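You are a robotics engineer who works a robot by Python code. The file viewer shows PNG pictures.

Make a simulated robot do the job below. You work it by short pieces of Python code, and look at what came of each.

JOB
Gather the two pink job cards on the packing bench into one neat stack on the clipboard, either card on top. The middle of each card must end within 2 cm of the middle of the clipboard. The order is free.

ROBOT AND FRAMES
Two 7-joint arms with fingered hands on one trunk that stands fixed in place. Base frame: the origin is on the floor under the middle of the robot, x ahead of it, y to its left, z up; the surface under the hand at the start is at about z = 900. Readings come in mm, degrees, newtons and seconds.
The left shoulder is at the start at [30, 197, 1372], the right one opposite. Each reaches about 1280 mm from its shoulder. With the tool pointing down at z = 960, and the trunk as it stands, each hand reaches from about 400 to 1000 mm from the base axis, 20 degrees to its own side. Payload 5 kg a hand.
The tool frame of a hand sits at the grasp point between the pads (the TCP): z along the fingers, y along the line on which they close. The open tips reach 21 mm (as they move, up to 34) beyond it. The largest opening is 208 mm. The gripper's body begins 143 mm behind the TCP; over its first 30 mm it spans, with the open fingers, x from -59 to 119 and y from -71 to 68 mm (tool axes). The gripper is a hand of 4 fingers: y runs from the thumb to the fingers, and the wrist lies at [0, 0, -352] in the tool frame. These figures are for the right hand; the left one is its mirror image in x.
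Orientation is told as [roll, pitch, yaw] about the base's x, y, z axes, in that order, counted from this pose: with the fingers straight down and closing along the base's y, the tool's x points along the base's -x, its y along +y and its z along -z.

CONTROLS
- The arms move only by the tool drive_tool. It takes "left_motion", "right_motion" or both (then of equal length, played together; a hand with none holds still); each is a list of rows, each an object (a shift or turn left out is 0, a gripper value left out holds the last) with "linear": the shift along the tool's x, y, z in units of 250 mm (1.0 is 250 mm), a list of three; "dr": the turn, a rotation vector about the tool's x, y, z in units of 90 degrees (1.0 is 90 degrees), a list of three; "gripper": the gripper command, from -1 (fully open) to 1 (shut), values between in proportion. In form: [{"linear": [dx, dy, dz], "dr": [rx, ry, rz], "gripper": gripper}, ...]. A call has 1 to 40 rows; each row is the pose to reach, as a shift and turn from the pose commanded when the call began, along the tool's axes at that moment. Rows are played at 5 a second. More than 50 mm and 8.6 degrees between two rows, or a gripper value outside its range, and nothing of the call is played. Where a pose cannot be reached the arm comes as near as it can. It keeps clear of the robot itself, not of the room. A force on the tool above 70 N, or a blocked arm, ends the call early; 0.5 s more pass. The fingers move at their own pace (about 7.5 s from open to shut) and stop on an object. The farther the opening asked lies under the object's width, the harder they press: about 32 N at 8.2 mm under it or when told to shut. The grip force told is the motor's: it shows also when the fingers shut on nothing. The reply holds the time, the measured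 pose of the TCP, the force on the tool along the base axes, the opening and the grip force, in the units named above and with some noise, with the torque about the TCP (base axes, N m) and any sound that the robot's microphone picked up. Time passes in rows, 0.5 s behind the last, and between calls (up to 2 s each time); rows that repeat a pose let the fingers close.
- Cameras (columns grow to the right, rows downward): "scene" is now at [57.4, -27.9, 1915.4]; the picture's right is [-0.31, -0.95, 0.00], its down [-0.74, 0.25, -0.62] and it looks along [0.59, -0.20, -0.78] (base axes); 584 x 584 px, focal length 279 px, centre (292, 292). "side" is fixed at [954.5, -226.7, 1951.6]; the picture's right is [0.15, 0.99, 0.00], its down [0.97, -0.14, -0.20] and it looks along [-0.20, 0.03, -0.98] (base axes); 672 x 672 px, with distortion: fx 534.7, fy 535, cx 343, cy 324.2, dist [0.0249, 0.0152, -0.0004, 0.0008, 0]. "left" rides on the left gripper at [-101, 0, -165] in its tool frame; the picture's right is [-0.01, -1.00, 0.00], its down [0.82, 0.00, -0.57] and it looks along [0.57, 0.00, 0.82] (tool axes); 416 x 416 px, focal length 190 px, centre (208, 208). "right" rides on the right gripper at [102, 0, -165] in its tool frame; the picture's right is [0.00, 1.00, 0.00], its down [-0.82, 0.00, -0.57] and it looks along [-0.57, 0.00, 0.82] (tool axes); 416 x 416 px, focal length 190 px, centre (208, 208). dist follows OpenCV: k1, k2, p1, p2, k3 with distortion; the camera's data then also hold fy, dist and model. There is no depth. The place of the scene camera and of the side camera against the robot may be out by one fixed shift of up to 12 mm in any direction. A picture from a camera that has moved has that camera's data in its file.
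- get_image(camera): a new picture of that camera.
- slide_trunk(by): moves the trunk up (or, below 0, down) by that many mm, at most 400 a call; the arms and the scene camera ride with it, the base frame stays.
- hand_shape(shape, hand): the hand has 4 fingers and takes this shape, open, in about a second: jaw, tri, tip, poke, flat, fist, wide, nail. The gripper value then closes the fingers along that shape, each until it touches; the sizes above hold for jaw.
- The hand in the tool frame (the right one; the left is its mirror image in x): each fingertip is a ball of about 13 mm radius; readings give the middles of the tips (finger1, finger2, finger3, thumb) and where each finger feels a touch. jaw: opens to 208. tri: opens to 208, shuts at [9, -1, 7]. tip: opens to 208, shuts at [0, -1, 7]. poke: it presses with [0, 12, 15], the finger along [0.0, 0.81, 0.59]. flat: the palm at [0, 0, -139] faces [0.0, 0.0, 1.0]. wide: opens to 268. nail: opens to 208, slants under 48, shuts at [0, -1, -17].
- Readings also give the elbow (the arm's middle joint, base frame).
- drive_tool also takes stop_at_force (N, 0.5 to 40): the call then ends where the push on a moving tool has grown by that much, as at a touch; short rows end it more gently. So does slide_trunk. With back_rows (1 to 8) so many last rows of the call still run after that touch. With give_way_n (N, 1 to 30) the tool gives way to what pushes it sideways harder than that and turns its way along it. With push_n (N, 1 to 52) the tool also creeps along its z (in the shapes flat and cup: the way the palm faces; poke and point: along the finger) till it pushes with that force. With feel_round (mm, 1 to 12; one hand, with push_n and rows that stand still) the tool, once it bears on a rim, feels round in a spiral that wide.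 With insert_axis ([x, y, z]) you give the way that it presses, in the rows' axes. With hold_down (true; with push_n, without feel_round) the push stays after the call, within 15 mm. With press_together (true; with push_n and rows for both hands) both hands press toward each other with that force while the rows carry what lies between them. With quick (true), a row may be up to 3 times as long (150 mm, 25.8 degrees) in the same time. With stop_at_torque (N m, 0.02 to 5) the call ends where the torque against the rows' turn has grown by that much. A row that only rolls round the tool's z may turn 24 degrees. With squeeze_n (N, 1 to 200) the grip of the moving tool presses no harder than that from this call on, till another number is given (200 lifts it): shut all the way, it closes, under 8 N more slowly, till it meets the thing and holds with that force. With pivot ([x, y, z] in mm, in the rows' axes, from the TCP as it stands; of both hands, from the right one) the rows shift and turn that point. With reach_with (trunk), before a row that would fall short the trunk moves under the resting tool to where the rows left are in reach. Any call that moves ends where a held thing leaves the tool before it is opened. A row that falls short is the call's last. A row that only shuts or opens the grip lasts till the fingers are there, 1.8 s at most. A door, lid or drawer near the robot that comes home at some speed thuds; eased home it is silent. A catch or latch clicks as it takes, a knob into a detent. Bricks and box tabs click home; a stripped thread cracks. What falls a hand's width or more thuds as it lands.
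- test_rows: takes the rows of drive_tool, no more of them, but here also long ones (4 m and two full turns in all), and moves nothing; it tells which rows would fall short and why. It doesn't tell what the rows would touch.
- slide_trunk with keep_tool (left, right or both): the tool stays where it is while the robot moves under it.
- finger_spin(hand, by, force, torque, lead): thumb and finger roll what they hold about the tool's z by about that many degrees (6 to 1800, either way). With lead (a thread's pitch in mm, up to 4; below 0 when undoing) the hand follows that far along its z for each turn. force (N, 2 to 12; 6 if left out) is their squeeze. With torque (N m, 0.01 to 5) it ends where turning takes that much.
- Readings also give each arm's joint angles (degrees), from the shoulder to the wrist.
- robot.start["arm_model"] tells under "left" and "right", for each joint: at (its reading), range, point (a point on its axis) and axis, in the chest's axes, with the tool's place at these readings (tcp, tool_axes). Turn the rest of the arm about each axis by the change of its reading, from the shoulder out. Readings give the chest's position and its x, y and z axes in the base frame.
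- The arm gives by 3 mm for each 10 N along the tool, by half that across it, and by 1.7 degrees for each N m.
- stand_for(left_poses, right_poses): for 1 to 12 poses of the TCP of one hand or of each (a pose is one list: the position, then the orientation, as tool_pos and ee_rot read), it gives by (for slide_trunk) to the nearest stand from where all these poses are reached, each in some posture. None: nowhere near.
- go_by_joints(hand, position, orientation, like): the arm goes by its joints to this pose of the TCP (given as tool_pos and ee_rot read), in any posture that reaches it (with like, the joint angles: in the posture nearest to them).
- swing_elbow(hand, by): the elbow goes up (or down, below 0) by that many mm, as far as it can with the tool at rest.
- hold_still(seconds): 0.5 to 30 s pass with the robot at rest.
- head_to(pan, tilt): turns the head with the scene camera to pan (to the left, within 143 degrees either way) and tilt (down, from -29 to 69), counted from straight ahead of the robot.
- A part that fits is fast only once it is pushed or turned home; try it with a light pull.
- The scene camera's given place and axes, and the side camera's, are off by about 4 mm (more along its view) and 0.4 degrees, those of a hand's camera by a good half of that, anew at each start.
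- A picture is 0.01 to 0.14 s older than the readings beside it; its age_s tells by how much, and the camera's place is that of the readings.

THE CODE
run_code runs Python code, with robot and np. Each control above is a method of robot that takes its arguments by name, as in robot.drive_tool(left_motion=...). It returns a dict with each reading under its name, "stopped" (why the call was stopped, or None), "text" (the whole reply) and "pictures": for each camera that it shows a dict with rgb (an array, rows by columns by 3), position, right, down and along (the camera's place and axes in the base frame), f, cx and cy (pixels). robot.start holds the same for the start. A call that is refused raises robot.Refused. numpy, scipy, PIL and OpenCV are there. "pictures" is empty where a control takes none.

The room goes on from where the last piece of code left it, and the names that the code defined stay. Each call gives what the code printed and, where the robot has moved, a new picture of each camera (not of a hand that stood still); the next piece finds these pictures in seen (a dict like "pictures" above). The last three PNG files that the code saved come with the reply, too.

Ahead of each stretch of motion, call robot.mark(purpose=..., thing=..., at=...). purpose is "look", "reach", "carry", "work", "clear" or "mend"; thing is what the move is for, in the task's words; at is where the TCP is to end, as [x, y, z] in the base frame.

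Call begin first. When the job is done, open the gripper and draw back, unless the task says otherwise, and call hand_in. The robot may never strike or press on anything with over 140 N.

Request:
begin()

```text
The code runs in /workdir/runs/start0.
time_s: 0.0
left_tool_pos: [636.2, 143.5, 1175.5]
left_ee_rot: [0.0, 0.2, -0.1]
left_ft_force: [0.1, 0.5, 0.7]
left_ft_torque: [0.0, 0.02, -0.01]
left_opening: 207.7
left_grasp_force: 0.0
left_shape: jaw
left_fingertips: [[-36.6, 116.8, 8.1], [-0.1, 116.8, 8.4], [37.4, 116.4, 8.2], [-0.1, -120.2, 6.3]]
left_joint angles: [-16.7, 27.8, -8.8, 105.9, -20.3, 51.4, 112.2]
left_elbow: [279.9, 273.3, 1775.3]
right_tool_pos: [665.5, -370.9, 1076.8]
right_ee_rot: [-0.1, 0.1, -0.1]
right_ft_force: [0.3, -0.7, 0.9]
right_ft_torque: [0.01, 0.02, 0.03]
right_opening: 208.0
right_grasp_force: 0.0
right_shape: jaw
right_fingertips: [[37.1, 116.0, 9.0], [-0.1, 115.9, 8.5], [-36.7, 116.0, 8.2], [-0.1, -118.7, 6.0]]
right_joint angles: [11.4, 32.1, -1.8, 100.3, -26.3, 45.9, -84.8]
right_elbow: [312.7, -383.8, 1710.2]
trunk travel left (down, up): [-225.0, 265.0]
chest position: [5.8, -1.6, 1370.6]
chest axes: [[1.0, 0.0004, -0.0039], [-0.0004, 1.0, 0.0007], [0.0039, -0.0007, 1.0]]
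head pan, tilt: [-18.4, 51.2]
at 0 s; pictures: scene, right, left, side
```

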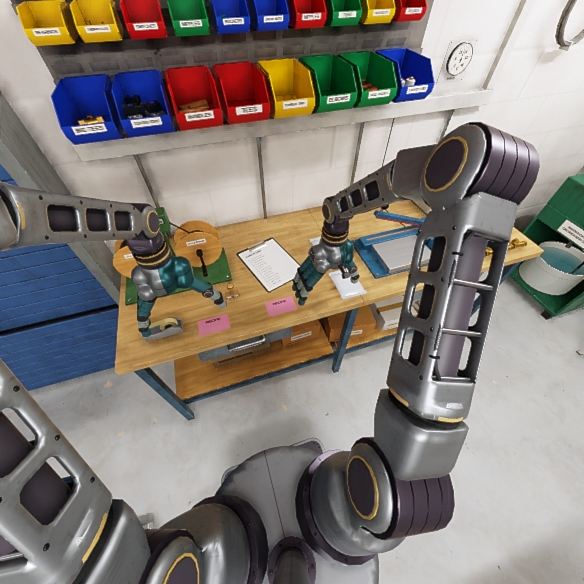

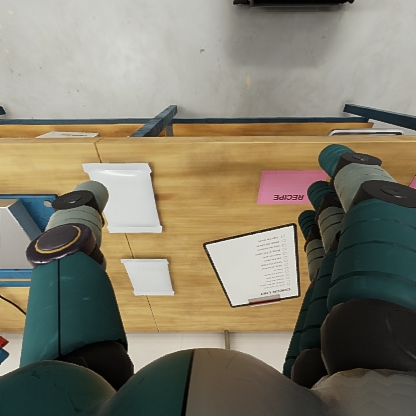

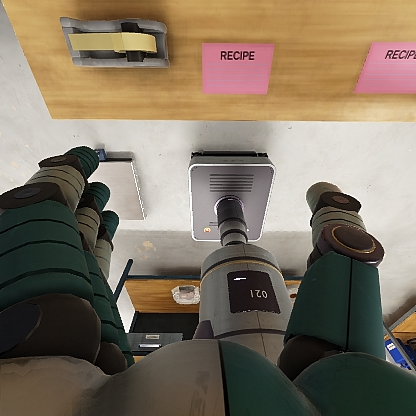

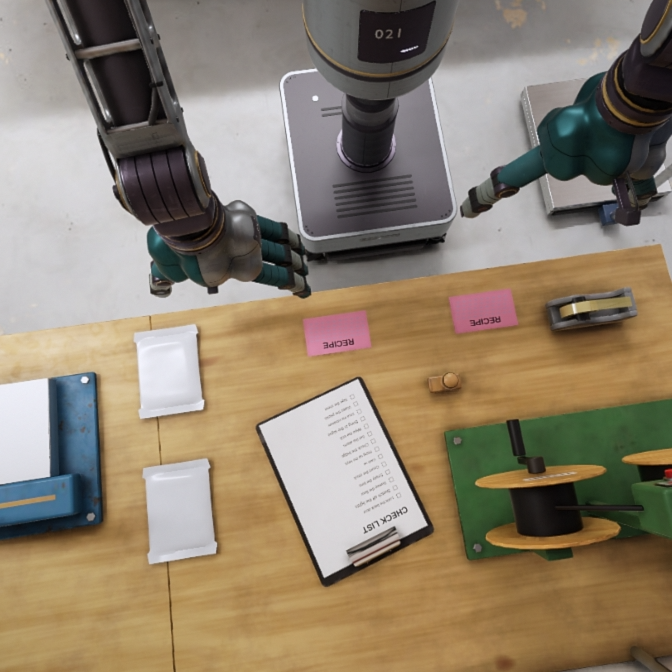

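```python
from PIL import Image
import cv2, json
S=robot.start
print(S.keys())
for k,v in S.items():
    if k not in('pictures','text'): print(k, v)
P=S['pictures']
for k,p in P.items():
    print(k,{a:(b if a!='rgb' else b.shape) for a,b in p.items()})
def crop(p,box,s,name):
    im=Image.fromarray(p['rgb']).crop(box); im=im.resize((im.width*s,im.height*s),Image.BICUBIC); im.save(name)
crop(P['side'],(240,250,560,420),4,'a.png')
crop(P['scene'],(170,220,380,380),6,'b.png')
crop(P['left'],(170,10,416,150),5,'c.png')
```

```text
dict_keys(['stopped', 'text', 'time_s', 'left_tool_pos', 'left_ee_rot', 'left_ft_force', 'left_ft_torque', 'left_opening', 'left_grasp_force', 'left_shape', 'left_fingertips', 'left_joint angles', 'left_elbow', 'right_tool_pos', 'right_ee_rot', 'right_ft_force', 'right_ft_torque', 'right_opening', 'right_grasp_force', 'right_shape', 'right_fingertips', 'right_joint angles', 'right_elbow', 'trunk travel left (down, up)', 'chest position', 'chest axes', 'head pan, tilt', 'pictures', 'arm_model'])
stopped None
time_s 0.0
left_tool_pos [636.2, 143.5, 1175.5]
left_ee_rot [0.0, 0.2, -0.1]
left_ft_force [0.1, 0.5, 0.7]
left_ft_torque [0.0, 0.02, -0.01]
left_opening 207.7
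left_grasp_force 0.0
left_shape jaw
left_fingertips [[-36.6, 116.8, 8.1], [-0.1, 116.8, 8.4], [37.4, 116.4, 8.2], [-0.1, -120.2, 6.3]]
left_joint angles [-16.7, 27.8, -8.8, 105.9, -20.3, 51.4, 112.2]
left_elbow [279.9, 273.3, 1775.3]
right_tool_pos [665.5, -370.9, 1076.8]
right_ee_rot [-0.1, 0.1, -0.1]
right_ft_force [0.3, -0.7, 0.9]
right_ft_torque [0.01, 0.02, 0.03]
right_opening 208.0
right_grasp_force 0.0
right_shape jaw
right_fingertips [[37.1, 116.0, 9.0], [-0.1, 115.9, 8.5], [-36.7, 116.0, 8.2], [-0.1, -118.7, 6.0]]
right_joint angles [11.4, 32.1, -1.8, 100.3, -26.3, 45.9, -84.8]
right_elbow [312.7, -383.8, 1710.2]
trunk travel left (down, up) [-225.0, 265.0]
chest position [5.8, -1.6, 1370.6]
chest axes [[1.0, 0.0004, -0.0039], [-0.0004, 1.0, 0.0007], [0.0039, -0.0007, 1.0]]
head pan, tilt [-18.4, 51.2]
arm_model {'left': {'at': [-16.72, 27.76, -8.77, 105.91, -20.32, 51.41, 112.25], 'range': [[-129.0, 129.0], [-84.0, 118.0], [-147.0, 147.0], [2.0, 147.0], [-164.0, 164.0], [-115.0, 115.0], [-172.0, 172.0]], 'point': [[25.2, 136.7, -165.5], [24.6, 197.9, 1.7], [88.1, 223.4, 127.8], [274.4, 272.0, 405.2], [406.0, 234.5, 349.6], [624.6, 145.6, 163.9], [625.1, 145.5, 93.9]], 'axis': [[-0.0037, 0.3436, 0.9391], [0.2889, 0.8994, -0.3279], [-0.4426, -0.1782, -0.8788], [0.1561, 0.9498, -0.2712], [-0.7279, 0.2962, 0.6185], [0.3782, 0.9257, 0.0018], [-0.0069, 0.0009, 1.0]], 'slides': [False, False, False, False, False, False, False], 'tcp': [627.0, 145.3, -188.3], 'tool_axes': [[-1.0, -0.0004, -0.0069], [-0.0004, 1.0, -0.0009], [0.0069, -0.0009, -1.0]]}, 'right': {'at': [11.4, 32.09, -1.77, 100.3, -26.27, 45.94, -84.76], 'range': [[-129.0, 129.0], [-84.0, 118.0], [-147.0, 147.0], [2.0, 147.0], [-164.0, 164.0], [-115.0, 115.0], [-172.0, 172.0]], 'point': [[25.2, -135.0, -165.3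], [24.6, -195.9, 2.0], [98.9, -251.7, 111.3], [307.9, -382.0, 342.3], [438.0, -389.2, 272.7], [654.3, -369.6, 65.3], [654.8, -369.6, -4.7]], 'axis': [[0.0037, 0.3422, -0.9396], [0.1964, 0.9211, 0.3363], [0.5178, -0.3886, 0.7622], [0.222, 0.9214, 0.319], [0.7203, 0.0655, -0.6905], [-0.0918, 0.9958, -0.0013], [0.0068, -0.0006, -1.0]], 'slides': [False, False, False, False, False, False, False], 'tcp': [656.7, -369.8, -286.8], 'tool_axes': [[-1.0, -0.0004, -0.0068], [-0.0004, 1.0, -0.0006], [0.0068, -0.0006, -1.0]]}}
scene {'position': array([  57.4,  -27.9, 1915.4]), 'right': array([-3.145e-01, -9.492e-01,  6.000e-04]), 'down': array([-0.7424,  0.2456, -0.6233]), 'along': array([ 0.5915, -0.1965, -0.782 ]), 'f': 279.1, 'cx': 292.0, 'cy': 292.0, 'age_s': 0.128, 'rgb': (584, 584, 3)}
right {'position': array([ 564.9, -369.4, 1242. ]), 'right': array([0.0021, 1.    , 0.0016]), 'down': array([ 0.8206, -0.0026,  0.5714]), 'along': array([ 0.5714,  0.    , -0.8206]), 'f': 189.6, 'cx': 208.0, 'cy': 208.0, 'age_s': 0.109, 'rgb': (416, 416, 3)}
left {'position': array([ 738.1,  142.7, 1340.5]), 'right': array([ 4.8e-03, -1.0e+00, -3.0e-04]), 'down': array([-0.8203, -0.0041,  0.5719]), 'along': array([-0.5719, -0.0024, -0.8204]), 'f': 189.6, 'cx': 208.0, 'cy': 208.0, 'age_s': 0.13, 'rgb': (416, 416, 3)}
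side {'position': array([ 954.5, -226.7, 1951.6]), 'right': array([0.1465, 0.9892, 0.    ]), 'down': array([ 0.9685, -0.1434, -0.2034]), 'along': array([-0.2012,  0.0298, -0.9791]), 'f': 534.7, 'cx': 343.0, 'cy': 324.2, 'fy': 535.0, 'dist': array([ 0.0249,  0.0152, -0.0004,  0.0008,  0.    ]), 'model': 'radial', 'age_s': 0.122, 'rgb': (672, 672, 3)}
at 0 s; pictures: a.png, b.png, c.png
```

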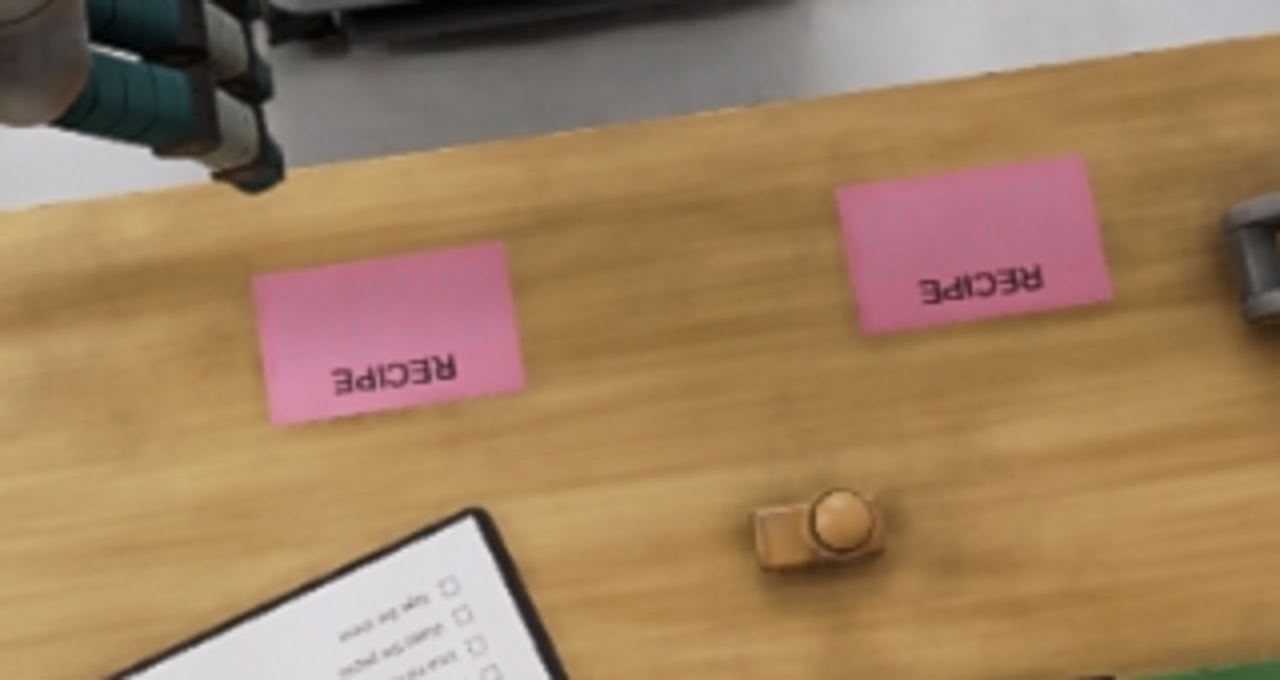

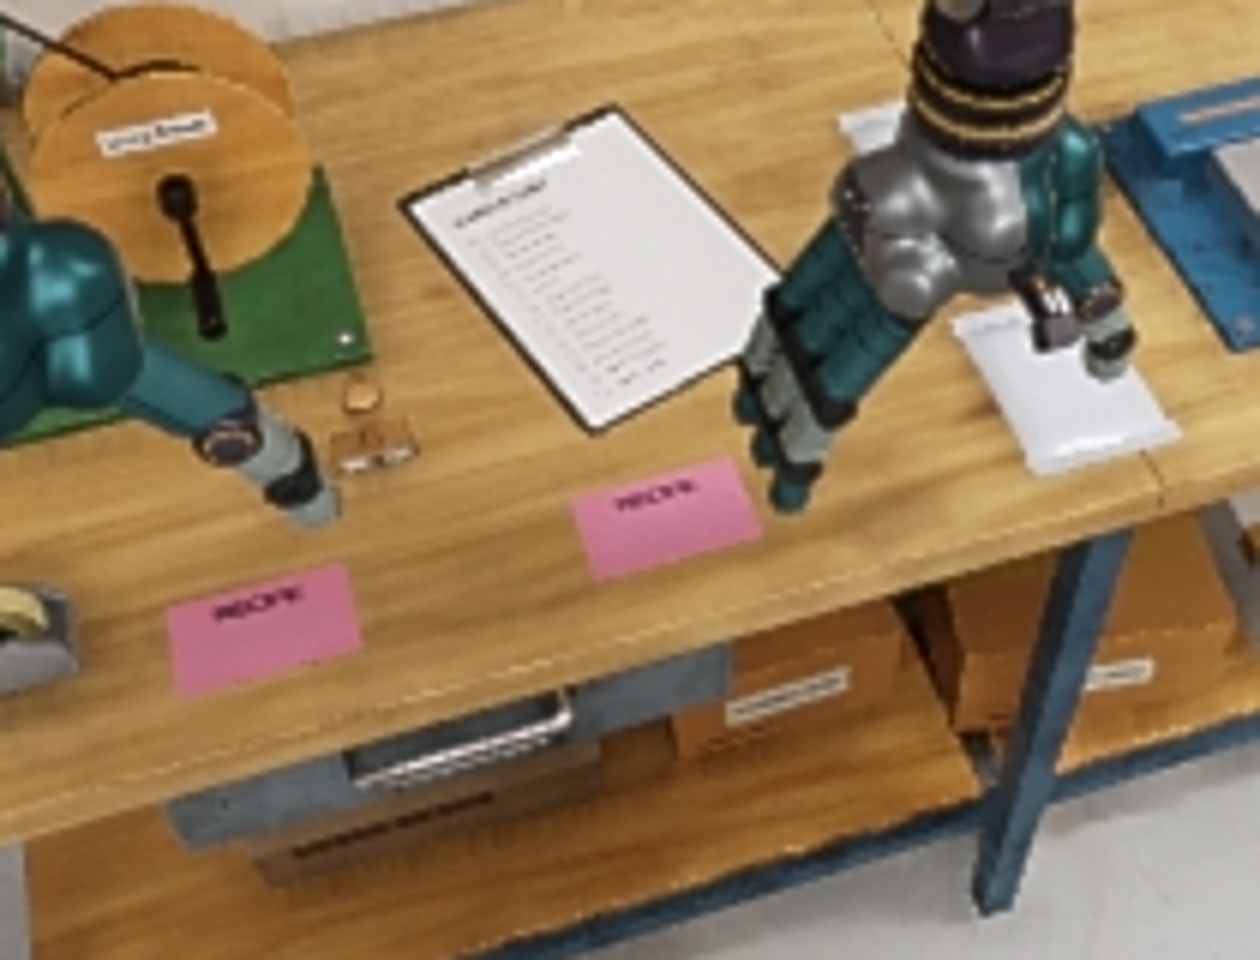

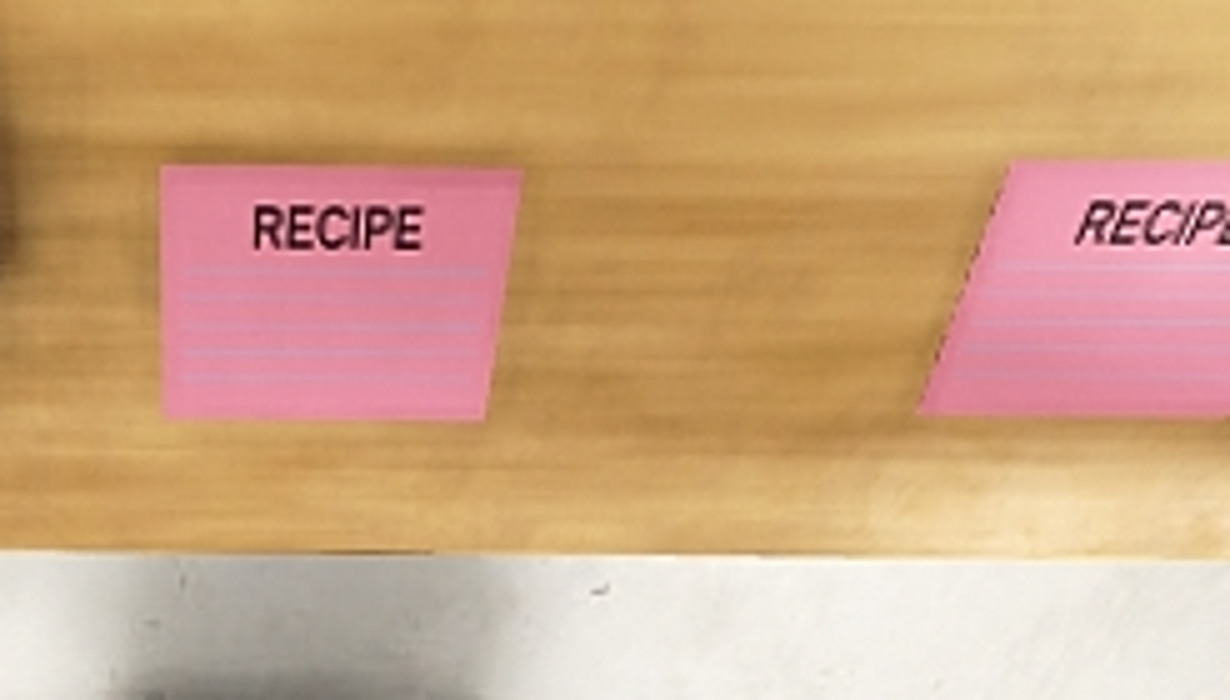

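```python
def ray(p,u,v):
    if 'dist' in p:
        K=np.array([[p['f'],0,p['cx']],[0,p['fy'],p['cy']],[0,0,1]])
        x,y=cv2.undistortPoints(np.array([[[u,v]]],float),K,np.array(p['dist']))[0,0]
    else:
        x,y=(u-p['cx'])/p['f'],(v-p['cy'])/p['f']
    d=np.array(p['along'])+x*np.array(p['right'])+y*np.array(p['down'])
    return np.array(p['position'],float),d/np.linalg.norm(d)
def onz(p,u,v,z=900):
    o,d=ray(p,u,v); return o+d*(z-o[2])/d[2]
def proj(p,X):
    d=np.array(X,float)-p['position']; c=np.array([d@p['right'],d@p['down'],d@p['along']])
    if 'dist' in p:
        K=np.array([[p['f'],0,p['cx']],[0,p['fy'],p['cy']],[0,0,1]])
        return cv2.projectPoints(c[None],np.zeros(3),np.zeros(3),K,np.array(p['dist']))[0][0,0]
    return np.array([p['cx']+p['f']*c[0]/c[2],p['cy']+p['f']*c[1]/c[2]])
def tri(rs):
    A=np.zeros((3,3));b=np.zeros(3)
    for o,d in rs:
        M=np.eye(3)-np.outer(d,d);A+=M;b+=M@o
    X=np.linalg.solve(A,b)
    return X,[round(float(np.linalg.norm(np.cross(X-o,d))),1) for o,d in rs]
np.set_printoptions(precision=1,suppress=True)
# corners: near-left(+y), near-right, far-right, far-left
sA=[(240+x/4,250+y/4) for x,y in [(1082,154),(836,188),(863,335),(1113,299)]]
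sB=[(240+x/4,250+y/4) for x,y in [(503,241),(252,276),(273,426),(526,389)]]
cA=[(170+x/6,220+y/6) for x,y in [(179,697),(363,650),(345,563),(166,607)]]
cB=[(170+x/6,220+y/6) for x,y in [(595,580),(763,538),(731,457),(569,497)]]
lA=[(170+x/5,10+y/5) for x,y in [(165,419),(485,422),(523,170),(161,165)]]
for n,cam,pts in [('A','side',sA),('A','scene',cA),('A','left',lA),('B','side',sB),('B','scene',cB)]:
    Q=np.array([onz(P[cam],*q) for q in pts]); print(n,cam,Q[:,:2].round(1).tolist(),Q.mean(0),[round(np.linalg.norm(Q[i]-Q[i-1]),1) for i in range(4)])
for i in range(4):
    print(tri([ray(P['side'],*sA[i]),ray(P['scene'],*cA[i]),ray(P['left'],*lA[i])]), tri([ray(P['side'],*sB[i]),ray(P['scene'],*cB[i])]))
print('edge',onz(P['left'],170,10+550/5),onz(P['left'],415,10+560/5),onz(P['side'],240,250+212/4),onz(P['side'],560,250+34/4))
crop(P['side'],(240,360,450,600),5,'a.png')
crop(P['right'],(190,110,340,320),6,'b.png')
crop(P['scene'],(170,310,330,390),8,'c.png')
```

```text
A side [[715.1, 152.4], [714.2, 26.1], [790.7, 25.3], [790.9, 152.0]] [752.7  89.  900. ] [np.float64(75.9), np.float64(126.4), np.float64(76.5), np.float64(126.7)]
A scene [[723.6, 151.7], [721.0, 24.6], [798.1, 23.5], [800.6, 151.8]] [760.8  87.9 900. ] [np.float64(77.1), np.float64(127.2), np.float64(77.1), np.float64(128.3)]
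A left [[708.6, 152.7], [708.2, 24.9], [784.8, 25.4], [785.5, 153.3]] [746.8  89.1 900. ] [np.float64(76.9), np.float64(127.8), np.float64(76.6), np.float64(127.9)]
B side [[716.7, -145.0], [716.0, -272.8], [793.0, -272.5], [793.0, -145.4]] [ 754.7 -208.9  900. ] [np.float64(76.4), np.float64(127.7), np.float64(77.0), np.float64(127.0)]
B scene [[726.5, -145.7], [723.3, -273.3], [802.4, -274.6], [804.6, -147.0]] [ 764.2 -210.2  900. ] [np.float64(78.1), np.float64(127.6), np.float64(79.2), np.float64(127.6)]
(array([714.1, 150.3, 911.2]), [3.7, 1.9, 5.2]) (array([ 719.3, -145.2,  910.7]), [0.7, 0.7])
(array([713.2,  25.1, 908.3]), [3.0, 2.2, 4.8]) (array([ 718. , -271.9,  908. ]), [0.5, 0.5])
(array([789.2,  24.6, 907. ]), [2.7, 3.4, 5.7]) (array([ 794.6, -272. ,  910.6]), [0.0, 0.0])
(array([789.6, 150.5, 910.3]), [3.5, 2.9, 5.8]) (array([ 795.1, -146. ,  912.8]), [0.5, 0.5])
edge [660.2 223.8 900. ] [ 658.7 -302.8  900. ] [ 664.5 -394.5  900. ] [667.7 265.2 900. ]
at 0 s; pictures: a.png, b.png, c.png
```

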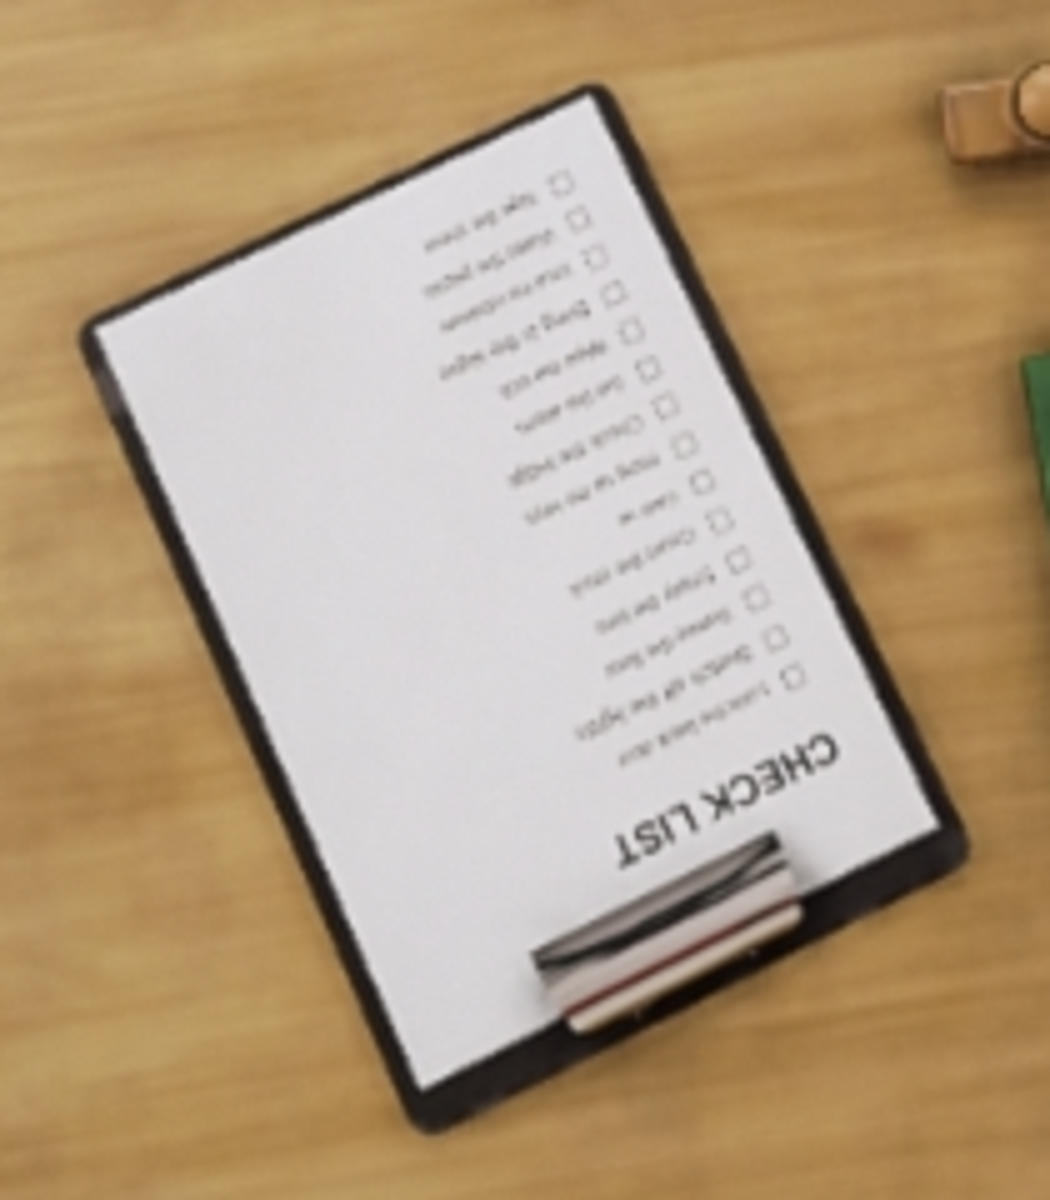

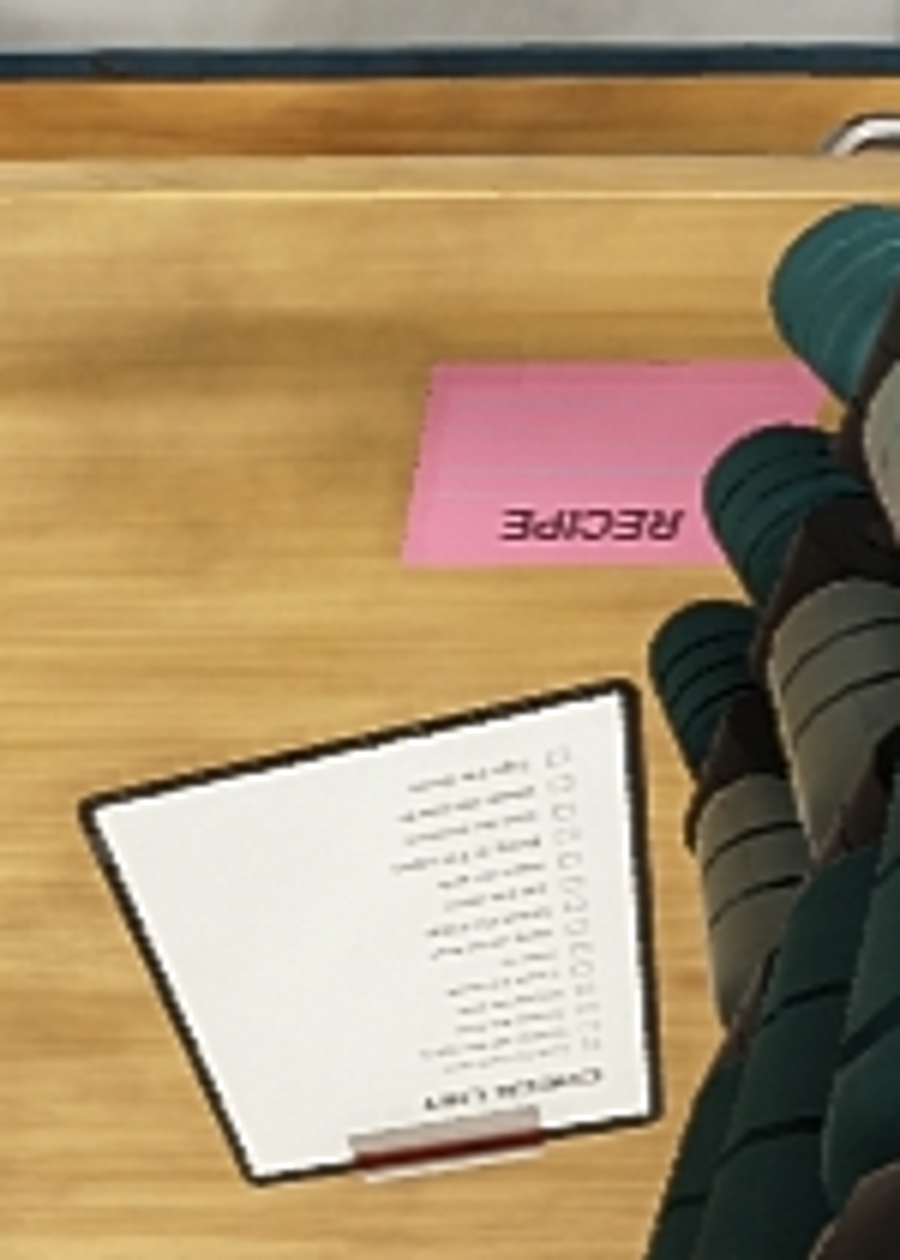

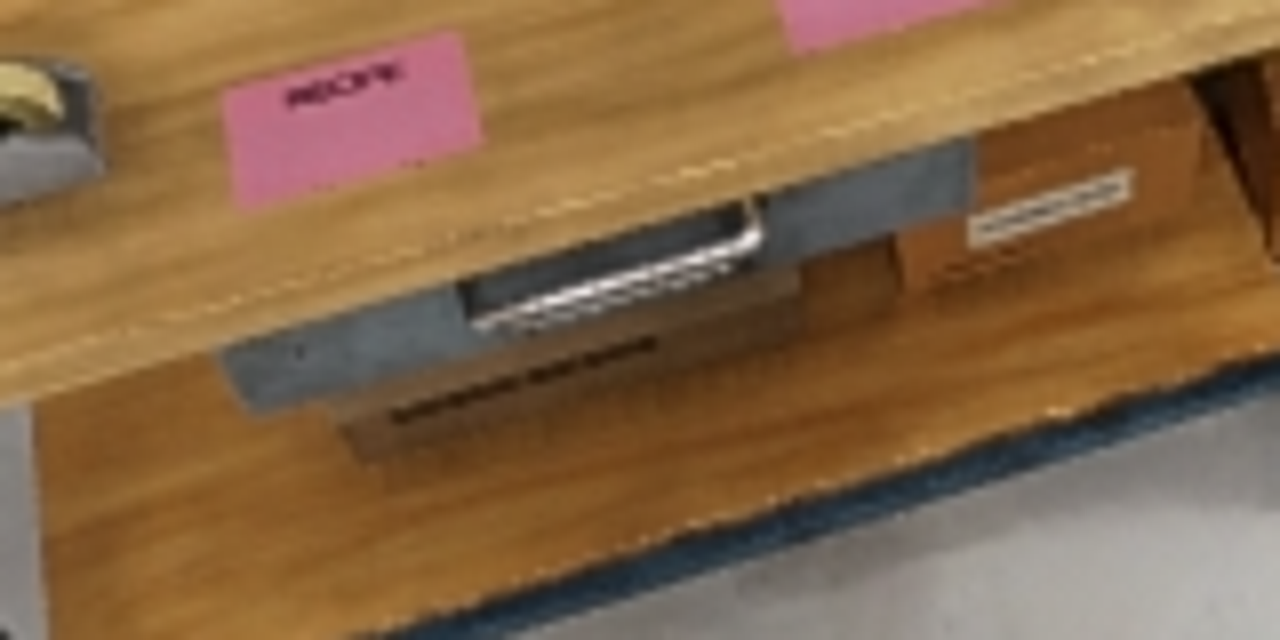

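```python
from scipy.spatial.transform import Rotation as Rot, Slerp
R_=lambda x,y:(190+x/6,110+y/6)
print('B right cam',[onz(P['right'],*R_(*q)) for q in [(433,362),(401,565)]])
print('edge right cam',[onz(P['right'],*R_(*q)) for q in [(0,197),(800,194)]])
o,d=ray(P['right'],*R_(400,158)); print('lower edge', o+d*(660-o[0])/d[0])
S_=lambda x,y:(240+x/5,360+y/5)
cs=[S_(*q) for q in [(604,76),(72,327),(418,1143),(978,868)]]
cr=[R_(*q) for q in [(639,673),(74,802),(250,1190),(664,1121)]]
for cam,pts in (('side',cs),('right',cr)):
    Q=np.array([onz(P[cam],*q,904) for q in pts]); ax=(Q[2]+Q[3]-Q[0]-Q[1])
    print(cam,Q[:,:2].round(1).tolist(),Q.mean(0),[round(float(np.linalg.norm(Q[i]-Q[i-1])),1) for i in range(4)],np.degrees(np.arctan2(ax[1],ax[0])))
print('handle right end',tri([ray(P['scene'],170+755/8,310+238/8),ray(P['right'],*R_(850,128))]))
for u,v in [(475,325),(755,238),(975,210),(250,415)]:
    o,d=ray(P['scene'],170+u/8,310+v/8); print([o+d*(x-o[0])/d[0] for x in (670,690,720)])
print('stamp',tri([ray(P['side'],240+842/4,250+520/4),ray(P['scene'],170+362/6,220+392/6)]))
print('crank',tri([ray(P['side'],513,422),ray(P['scene'],170+212/6,220+325/6)]))
R0=np.diag([-1.,1,-1])
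def Rof(rpy): return Rot.from_euler('xyz',rpy,degrees=True).as_matrix()@R0
def rpyof(R): return Rot.from_matrix(R@R0.T).as_euler('xyz',degrees=True)
def Rt(tilt,yaw=0):
    t=np.radians(tilt); z=np.array([np.cos(t),0,-np.sin(t)]); y=np.array([np.sin(t),0,np.cos(t)])
    return Rot.from_euler('z',yaw,degrees=True).as_matrix()@np.c_[np.cross(y,z),y,z]
for t in (90,45,10,0): print(t,rpyof(Rt(t)))
for nm,pos,t,yw in [('dragB',[690,-209,860],50,0),('pinchB',[637,-209,902],0,0),('pinchB',[637,-209,902],8,0),('dragA',[690,89,860],50,0),('pinchA',[637,89,902],0,0),('place',[990,-240,950],45,15)]:
    ps=[list(pos)+list(map(float,rpyof(Rt(t,yw))))]
    print(nm,t,robot.stand_for(right_poses=ps).get('text'),'|',robot.stand_for(left_poses=ps).get('text'))
crop(P['right'],(250,90,416,170),7,'a.png')
crop(P['side'],(130,170,330,310),6,'b.png')
crop(P['side'],(450,50,672,240),5,'c.png')
```

```text
B right cam [array([ 714.7, -264.6,  900. ]), array([ 793.3, -263.5,  900. ])]
edge right cam [array([ 662.1, -401. ,  900. ]), array([ 661.9, -164.6,  900. ])]
lower edge [ 660.  -275.8  865.6]
side [[845.4, -175.2], [910.8, -392.5], [1215.8, -301.0], [1153.7, -83.9]] [1031.4 -238.2  904. ] [321.6, 226.9, 318.5, 225.7] 16.603562386540037
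right [[840.5, -166.5], [908.8, -383.8], [1221.2, -288.9], [1150.7, -70.9]] [1030.3 -227.5  904. ] [324.6, 227.8, 326.5, 229.0] 17.011861745181513
handle right end (array([ 665.2, -103.9,  818.7]), [3.6, 3.6])
[array([670. ,  54.5, 810.3]), array([690. ,  57.2, 774.2]), array([720. ,  61.2, 720.1])]
[array([ 670. , -102.7,  816.9]), array([ 690. , -105.2,  781.1]), array([ 720. , -108.8,  727.3])]
[array([ 670. , -231. ,  776.9]), array([ 690. , -237.6,  739.7]), array([ 720. , -247.6,  683.9])]
[array([670. , 181.5, 783.7]), array([690. , 188.4, 746.8]), array([720. , 198.6, 691.4])]
stamp (array([885.6, -19.1, 979.1]), [0.2, 0.2])
crank (array([975.1,  74.1, 990. ]), [0.9, 0.9])
90 [  0.   0. -90.]
45 [ 45.   0. -90.]
10 [ 80.   0. -90.]
0 [ 90.   0. -90.]
dragB 50 by: 0.0 | by: 0.0
pinchB 0 by: 0.0 | by: 0.0
pinchB 8 by: 0.0 | by: 0.0
dragA 50 by: 0.0 | by: 0.0
pinchA 0 by: 0.0 | by: 0.0
place 45 by: -100.0 | by: -200.0
at 0 s; pictures: scene, side, a.png, b.png, c.png
```

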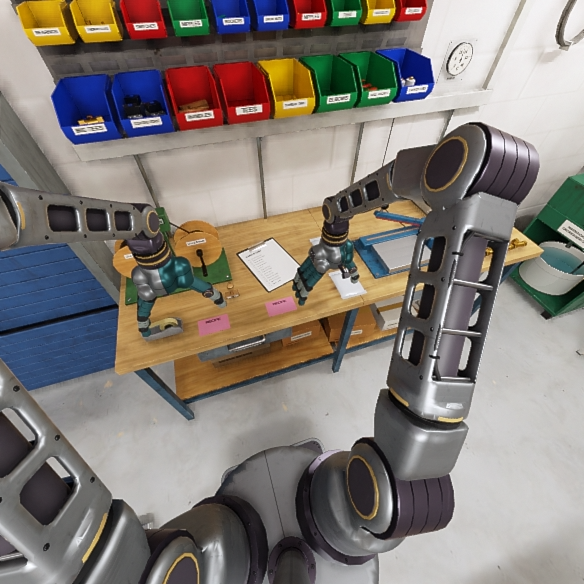

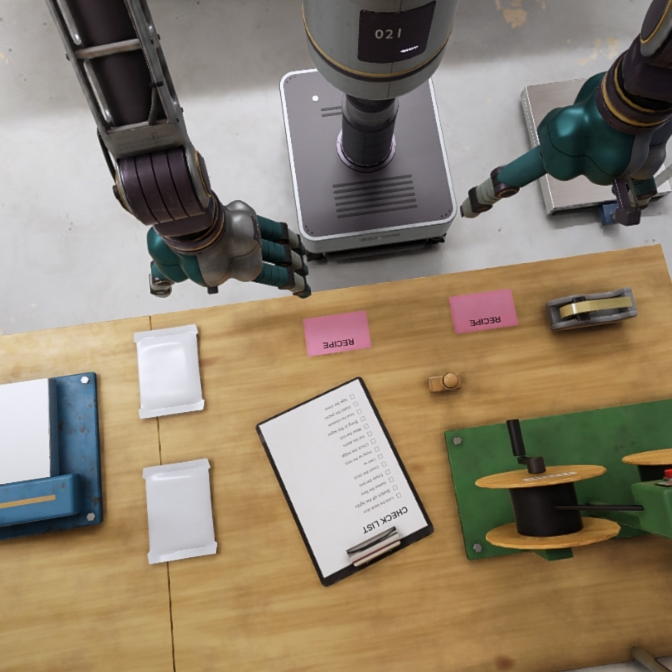

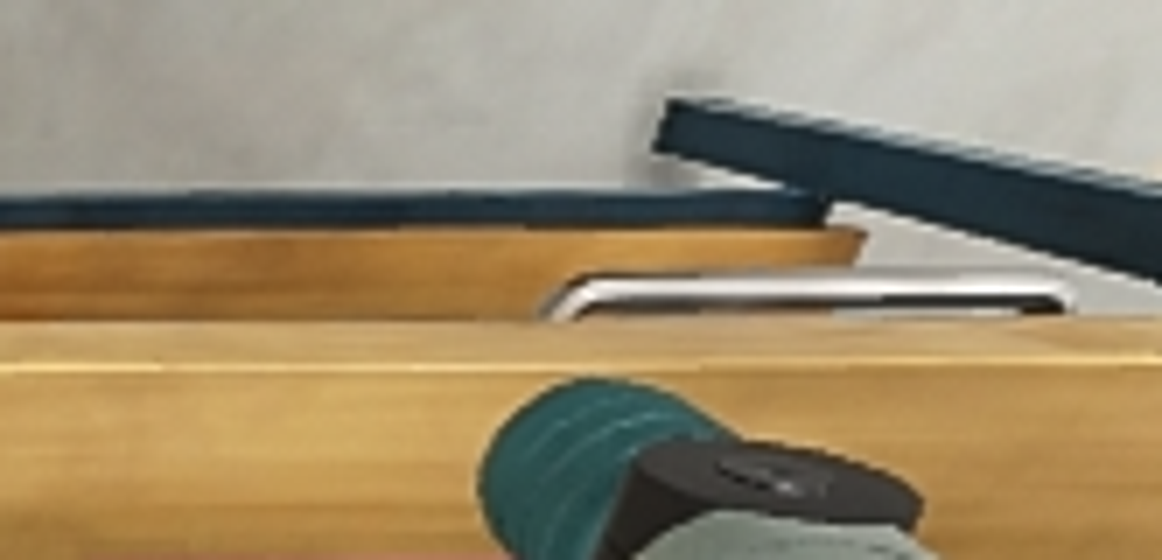

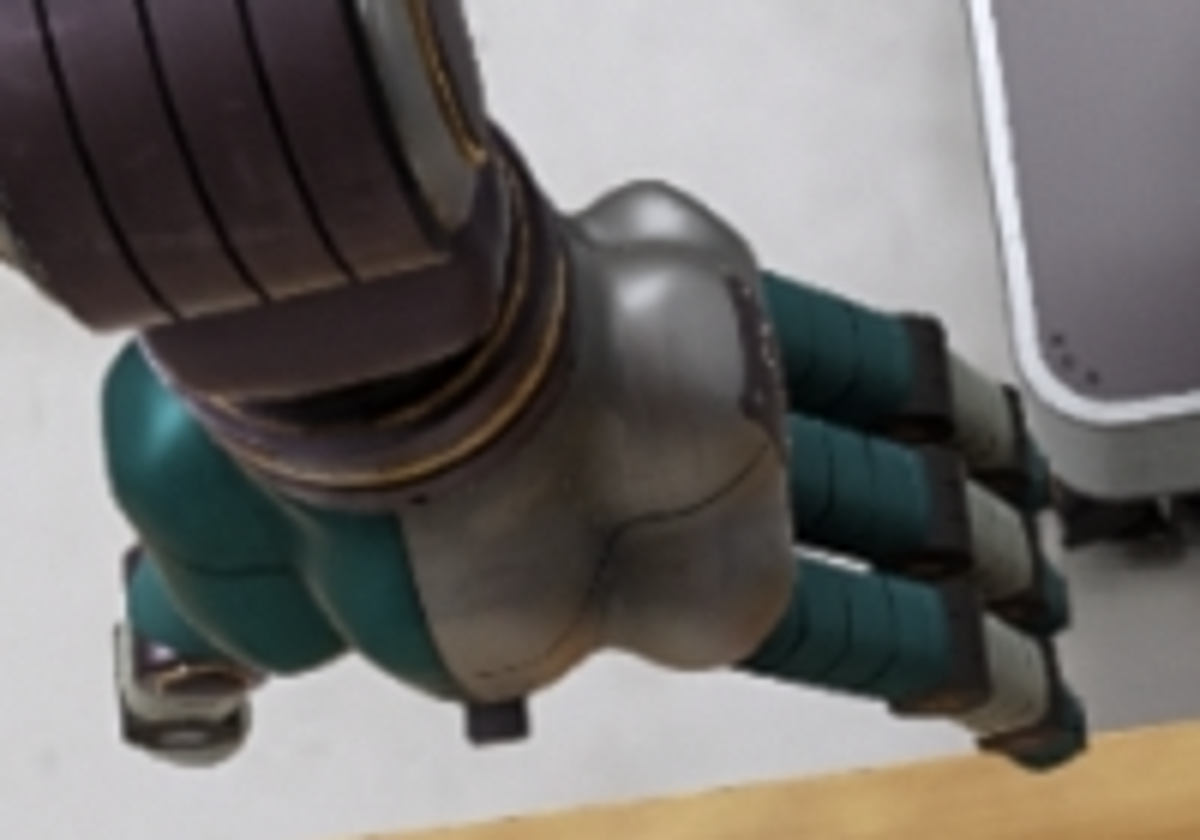

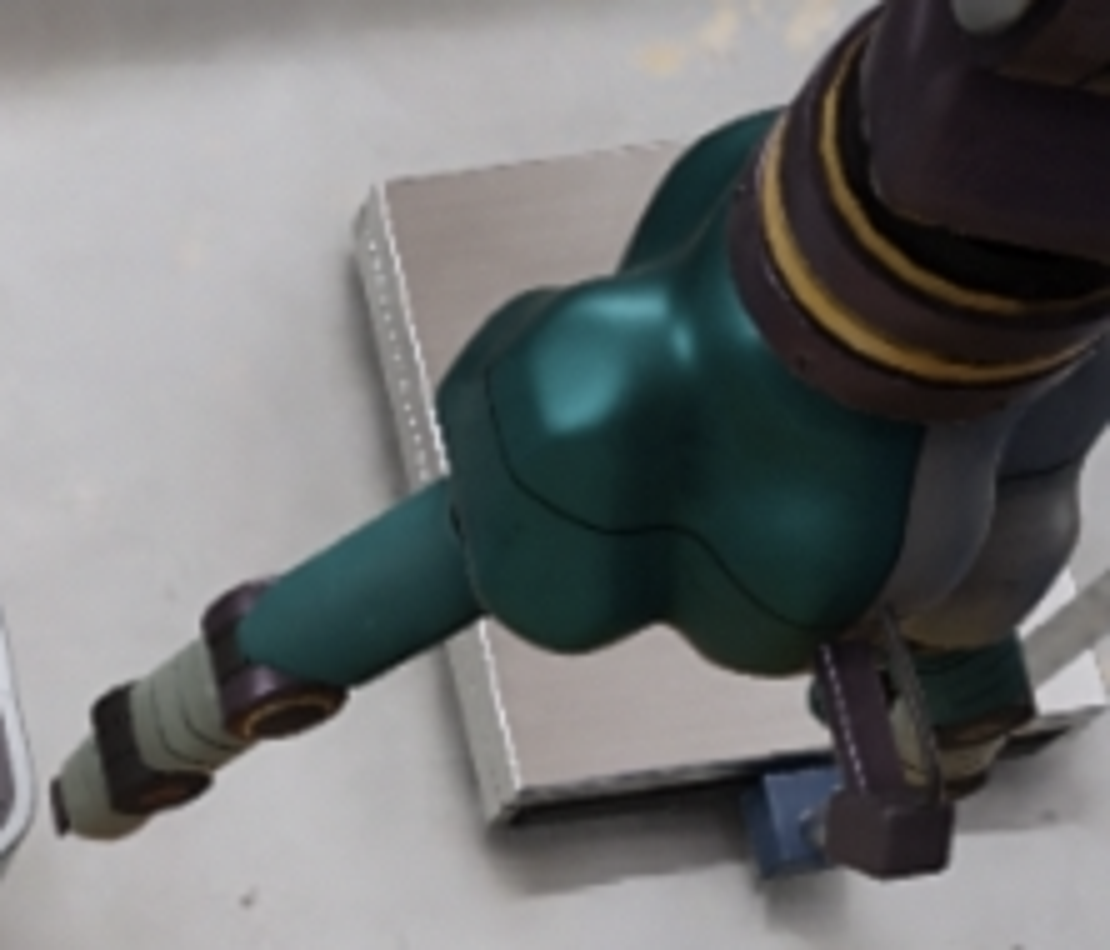

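```python
print('B left cam',[onz(P['left'],170+x/5,10+y/5) for x,y in [(917,414),(1011,160)]])
AM=S['arm_model']
def fk(hand,q,rd=S):
    m=AM[hand]; T=np.eye(4); pts=[]
    for i in range(7):
        a=np.array(m['axis'][i]); a/=np.linalg.norm(a); p=np.array(m['point'][i])
        pts.append((T@np.r_[p,1])[:3])
        R=Rot.from_rotvec(a*np.radians(q[i]-m['at'][i])).as_matrix()
        Ti=np.eye(4);Ti[:3,:3]=R;Ti[:3,3]=p-R@p; T=T@Ti
    C=np.array(rd['chest axes']).T; c=np.array(rd['chest position'])
    return c+C@(T@np.r_[m['tcp'],1])[:3], C@T[:3,:3]@np.array(m['tool_axes']).T, [c+C@p for p in pts]
print(fk('right',S['right_joint angles'])[0])
cmd={h:(np.array(S[h+'_tool_pos']),Rof(S[h+'_ee_rot'])) for h in('left','right')}
def rows_of(h,poses,base=None):
    p0,Ra=base or cmd[h]; out=[]
    for q in poses:
        r={'linear':list(map(float,Ra.T@(np.array(q[0])-p0)/250)),'dr':list(map(float,Rot.from_matrix(Ra.T@q[1]).as_rotvec(degrees=True)/90))}
        if len(q)>2 and q[2] is not None: r['gripper']=float(q[2])
        out.append(r)
    return out
seq=[([700,-207,900],Rt(60)),([700,-207,865],Rt(60)),([620,-207,865],Rt(60)),([600,-207,880],Rt(30)),([637,-207,902],Rt(5)),([637,-207,960],Rt(10)),([990,-240,990],Rt(40,17)),([990,-240,945],Rt(40,17)),([900,-270,1000],Rt(45,17)),([750,-100,1000],Rt(55,0)),([700,89,900],Rt(60)),([620,89,865],Rt(60)),([637,89,902],Rt(5)),([637,89,1000],Rt(10)),([990,-240,990],Rt(40,17))]
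print(robot.test_rows(right_motion=rows_of('right',seq))['text'])
# check the side and scene cameras against the fingertips
for cam in ('side','scene'):
    im=P[cam]['rgb'].copy(); s=4
    im=cv2.resize(im,None,fx=s,fy=s,interpolation=cv2.INTER_CUBIC)
    for h in('left','right'):
        for t in S[h+'_fingertips']:
            X=cmd[h][0]+cmd[h][1]@np.array(t); u=proj(P[cam],X); r=13*P[cam]['f']/((X-P[cam]['position'])@P[cam]['along'])
            cv2.circle(im,(int(u[0]*s),int(u[1]*s)),int(r*s),(255,0,0),1)
    if cam=='side': Image.fromarray(im).crop((250*s,170*s,530*s,320*s)).save('a.png')
    else: Image.fromarray(im).crop((120*s,240*s,380*s,350*s)).save('b.png')
```

```text
B left cam [array([ 711.8, -146.5,  900. ]), array([ 788.3, -145.6,  900. ])]
[ 661.6 -371.3 1080.8]
every row is in reach
right fingertips at the last pose, as now bent (base frame): [[1055.0, -180.0, 1075.0], [1066.0, -215.0, 1075.0], [1077.0, -250.0, 1075.0], [920.0, -260.0, 897.0]]
at 0 s; pictures: scene, side, a.png, b.png
```

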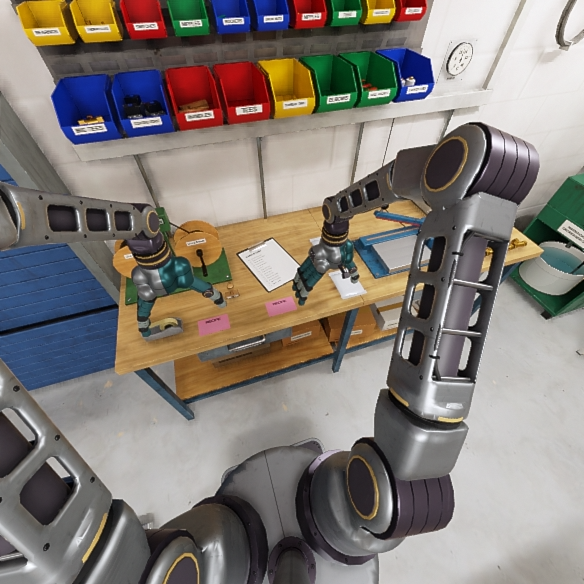

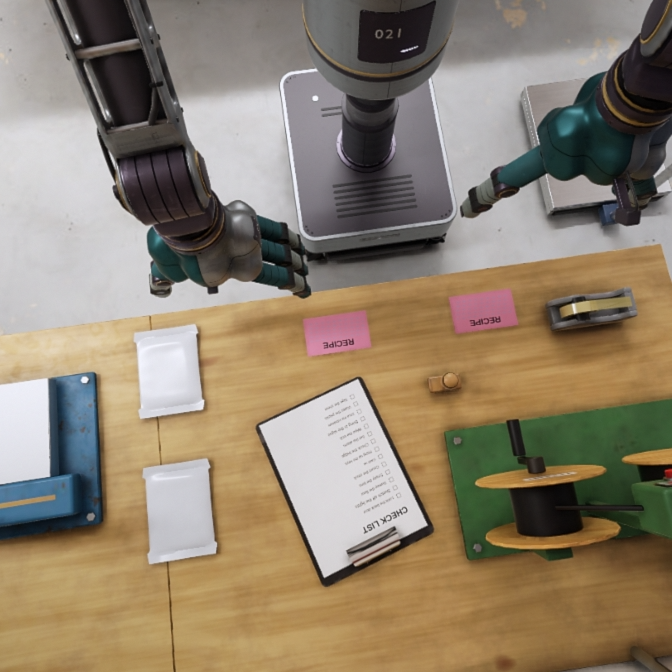

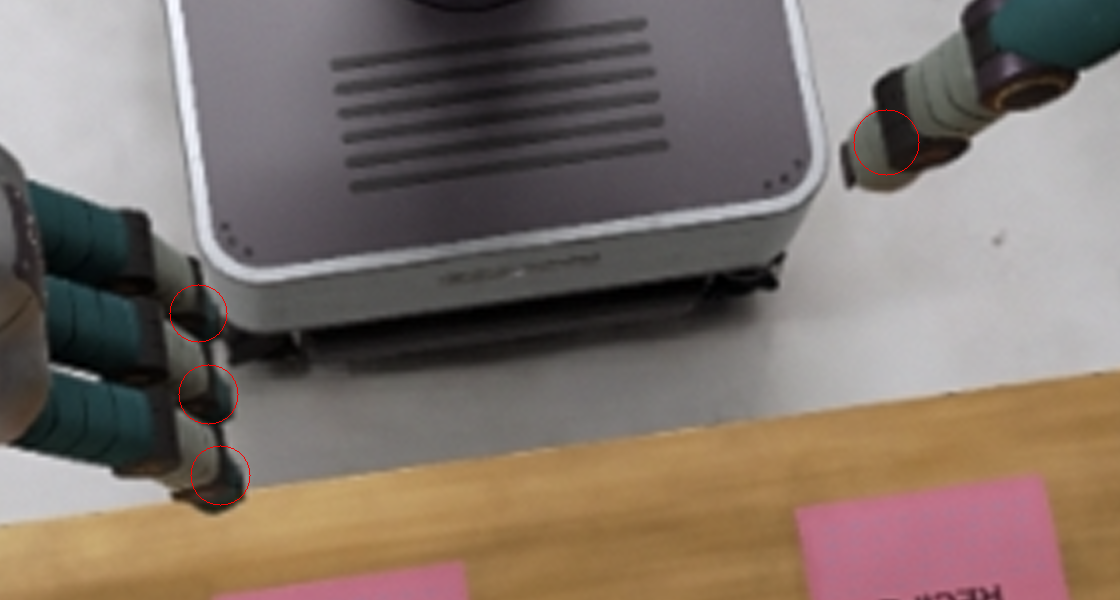

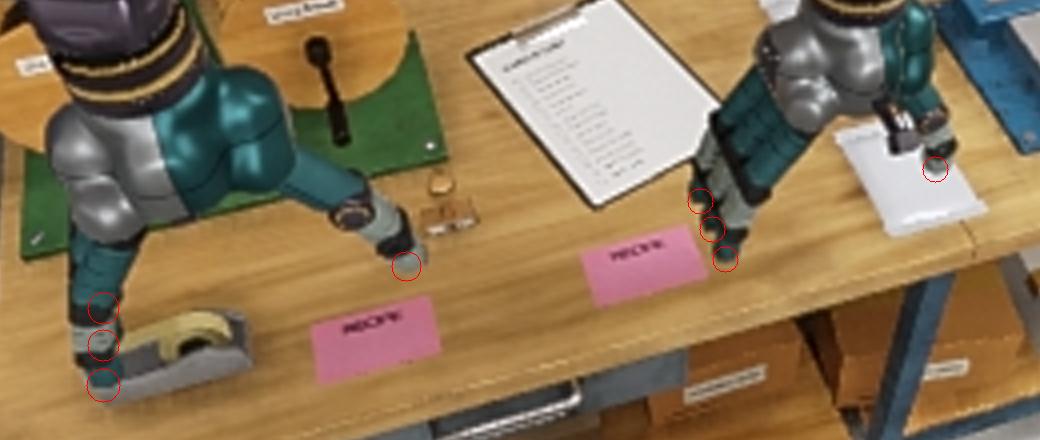

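```python
from scipy.interpolate import PchipInterpolator
H='right'
last=S
def show(r):
    global last; last=r
    print('stopped:',r['stopped'])
    for l in r['text'].split('\n'):
        if not l.startswith(('left_','chest axes','head','trunk')): print(l)
def meas(r=None):
    r=r or last; return np.array(r[H+'_tool_pos']),Rof(r[H+'_ee_rot'])
def tips(r=None):
    r=r or last; p,R=meas(r); return p+np.array(r[H+'_fingertips'])@R.T
def G(o): return 1-o/104
def path(wps,n,ts=None,ease=True):
    # wps: (pos,R) after the current commanded pose; smooth curve through them
    W=[cmd[H]]+[(np.array(w[0],float),w[1]) for w in wps]
    V=np.array([np.r_[w[0],Rot.from_matrix(W[0][1].T@w[1]).as_rotvec(degrees=True)] for w in W])
    if ts is None:
        d=np.maximum(np.linalg.norm(np.diff(V[:,:3],axis=0),axis=1)/50,np.linalg.norm(np.diff(V[:,3:],axis=0),axis=1)/8.6)**0.7
        ts=np.r_[0,np.cumsum(d)]/d.sum()
    f=PchipInterpolator(ts,V); u=np.arange(1,n+1)/n
    if ease: u=0.3*u+0.7*(3*u**2-2*u**3)
    return [(v[:3],W[0][1]@Rot.from_rotvec(v[3:],degrees=True).as_matrix()) for v in f(u)]
def steps(ps):
    Q=[cmd[H]]+list(ps)
    return max(np.linalg.norm(a[0]-b[0]) for a,b in zip(Q,Q[1:])),max(np.degrees(Rot.from_matrix(a[1].T@b[1]).magnitude()) for a,b in zip(Q,Q[1:]))
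def go(ps,g=None,**kw):
    if g is not None: ps=[(p[0],p[1],(g[i] if np.ndim(g) else g)) for i,p in enumerate(ps)]
    r=robot.drive_tool(**{H+'_motion':rows_of(H,ps)},**kw); show(r)
    cmd[H]=meas(r) if (r['stopped'] or 'push_n' in kw) else (np.array(ps[-1][0],float),ps[-1][1])
    print('tips',tips(r).round(1).tolist())
    return r
Rd=Rt(70)
pre=np.array([759,-208,932])-Rd@np.array([0,69,20])
ps=path([(pre,Rd)],20)
print(steps(ps))
for i,(p,R) in enumerate(ps):
    o=max(112,208-28*0.2*i); th=p+R@np.array([0,-o/2-15,18])
    assert th[2]>925 or th[0]<640,(i,th)
robot.mark(purpose='reach',thing='right pink job card',at=list(map(float,pre)))
r=go(ps,G(112))
```

```text
(np.float64(14.962877033015058), np.float64(6.17136800273355))
stopped: None
time_s: 5.2
right_tool_pos: [685.2, -206.3, 928.5]
right_ee_rot: [20.0, 0.4, -89.9]
right_ft_force: [-0.8, 0.0, 0.5]
right_ft_torque: [-0.02, 0.01, -0.03]
right_opening: 111.4
right_grasp_force: 0.3
right_shape: jaw
right_fingertips: [[37.0, 68.2, 8.1], [0.4, 68.8, 8.0], [-36.8, 69.1, 7.1], [-0.5, -70.7, 6.2]]
right_joint angles: [-16.3, 47.7, -25.6, 119.3, 6.3, -4.8, -8.2]
right_elbow: [401.7, -212.6, 1678.9]
right joints allow a turn about the tool's z of: [270.0, -280.0]
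chest position: [4.9, -0.5, 1370.8]
tips [[752.0, -169.3, 944.5], [752.6, -205.9, 944.5], [752.6, -243.1, 945.2], [620.9, -206.7, 898.5]]
at 5 s; pictures: scene, right, side
```

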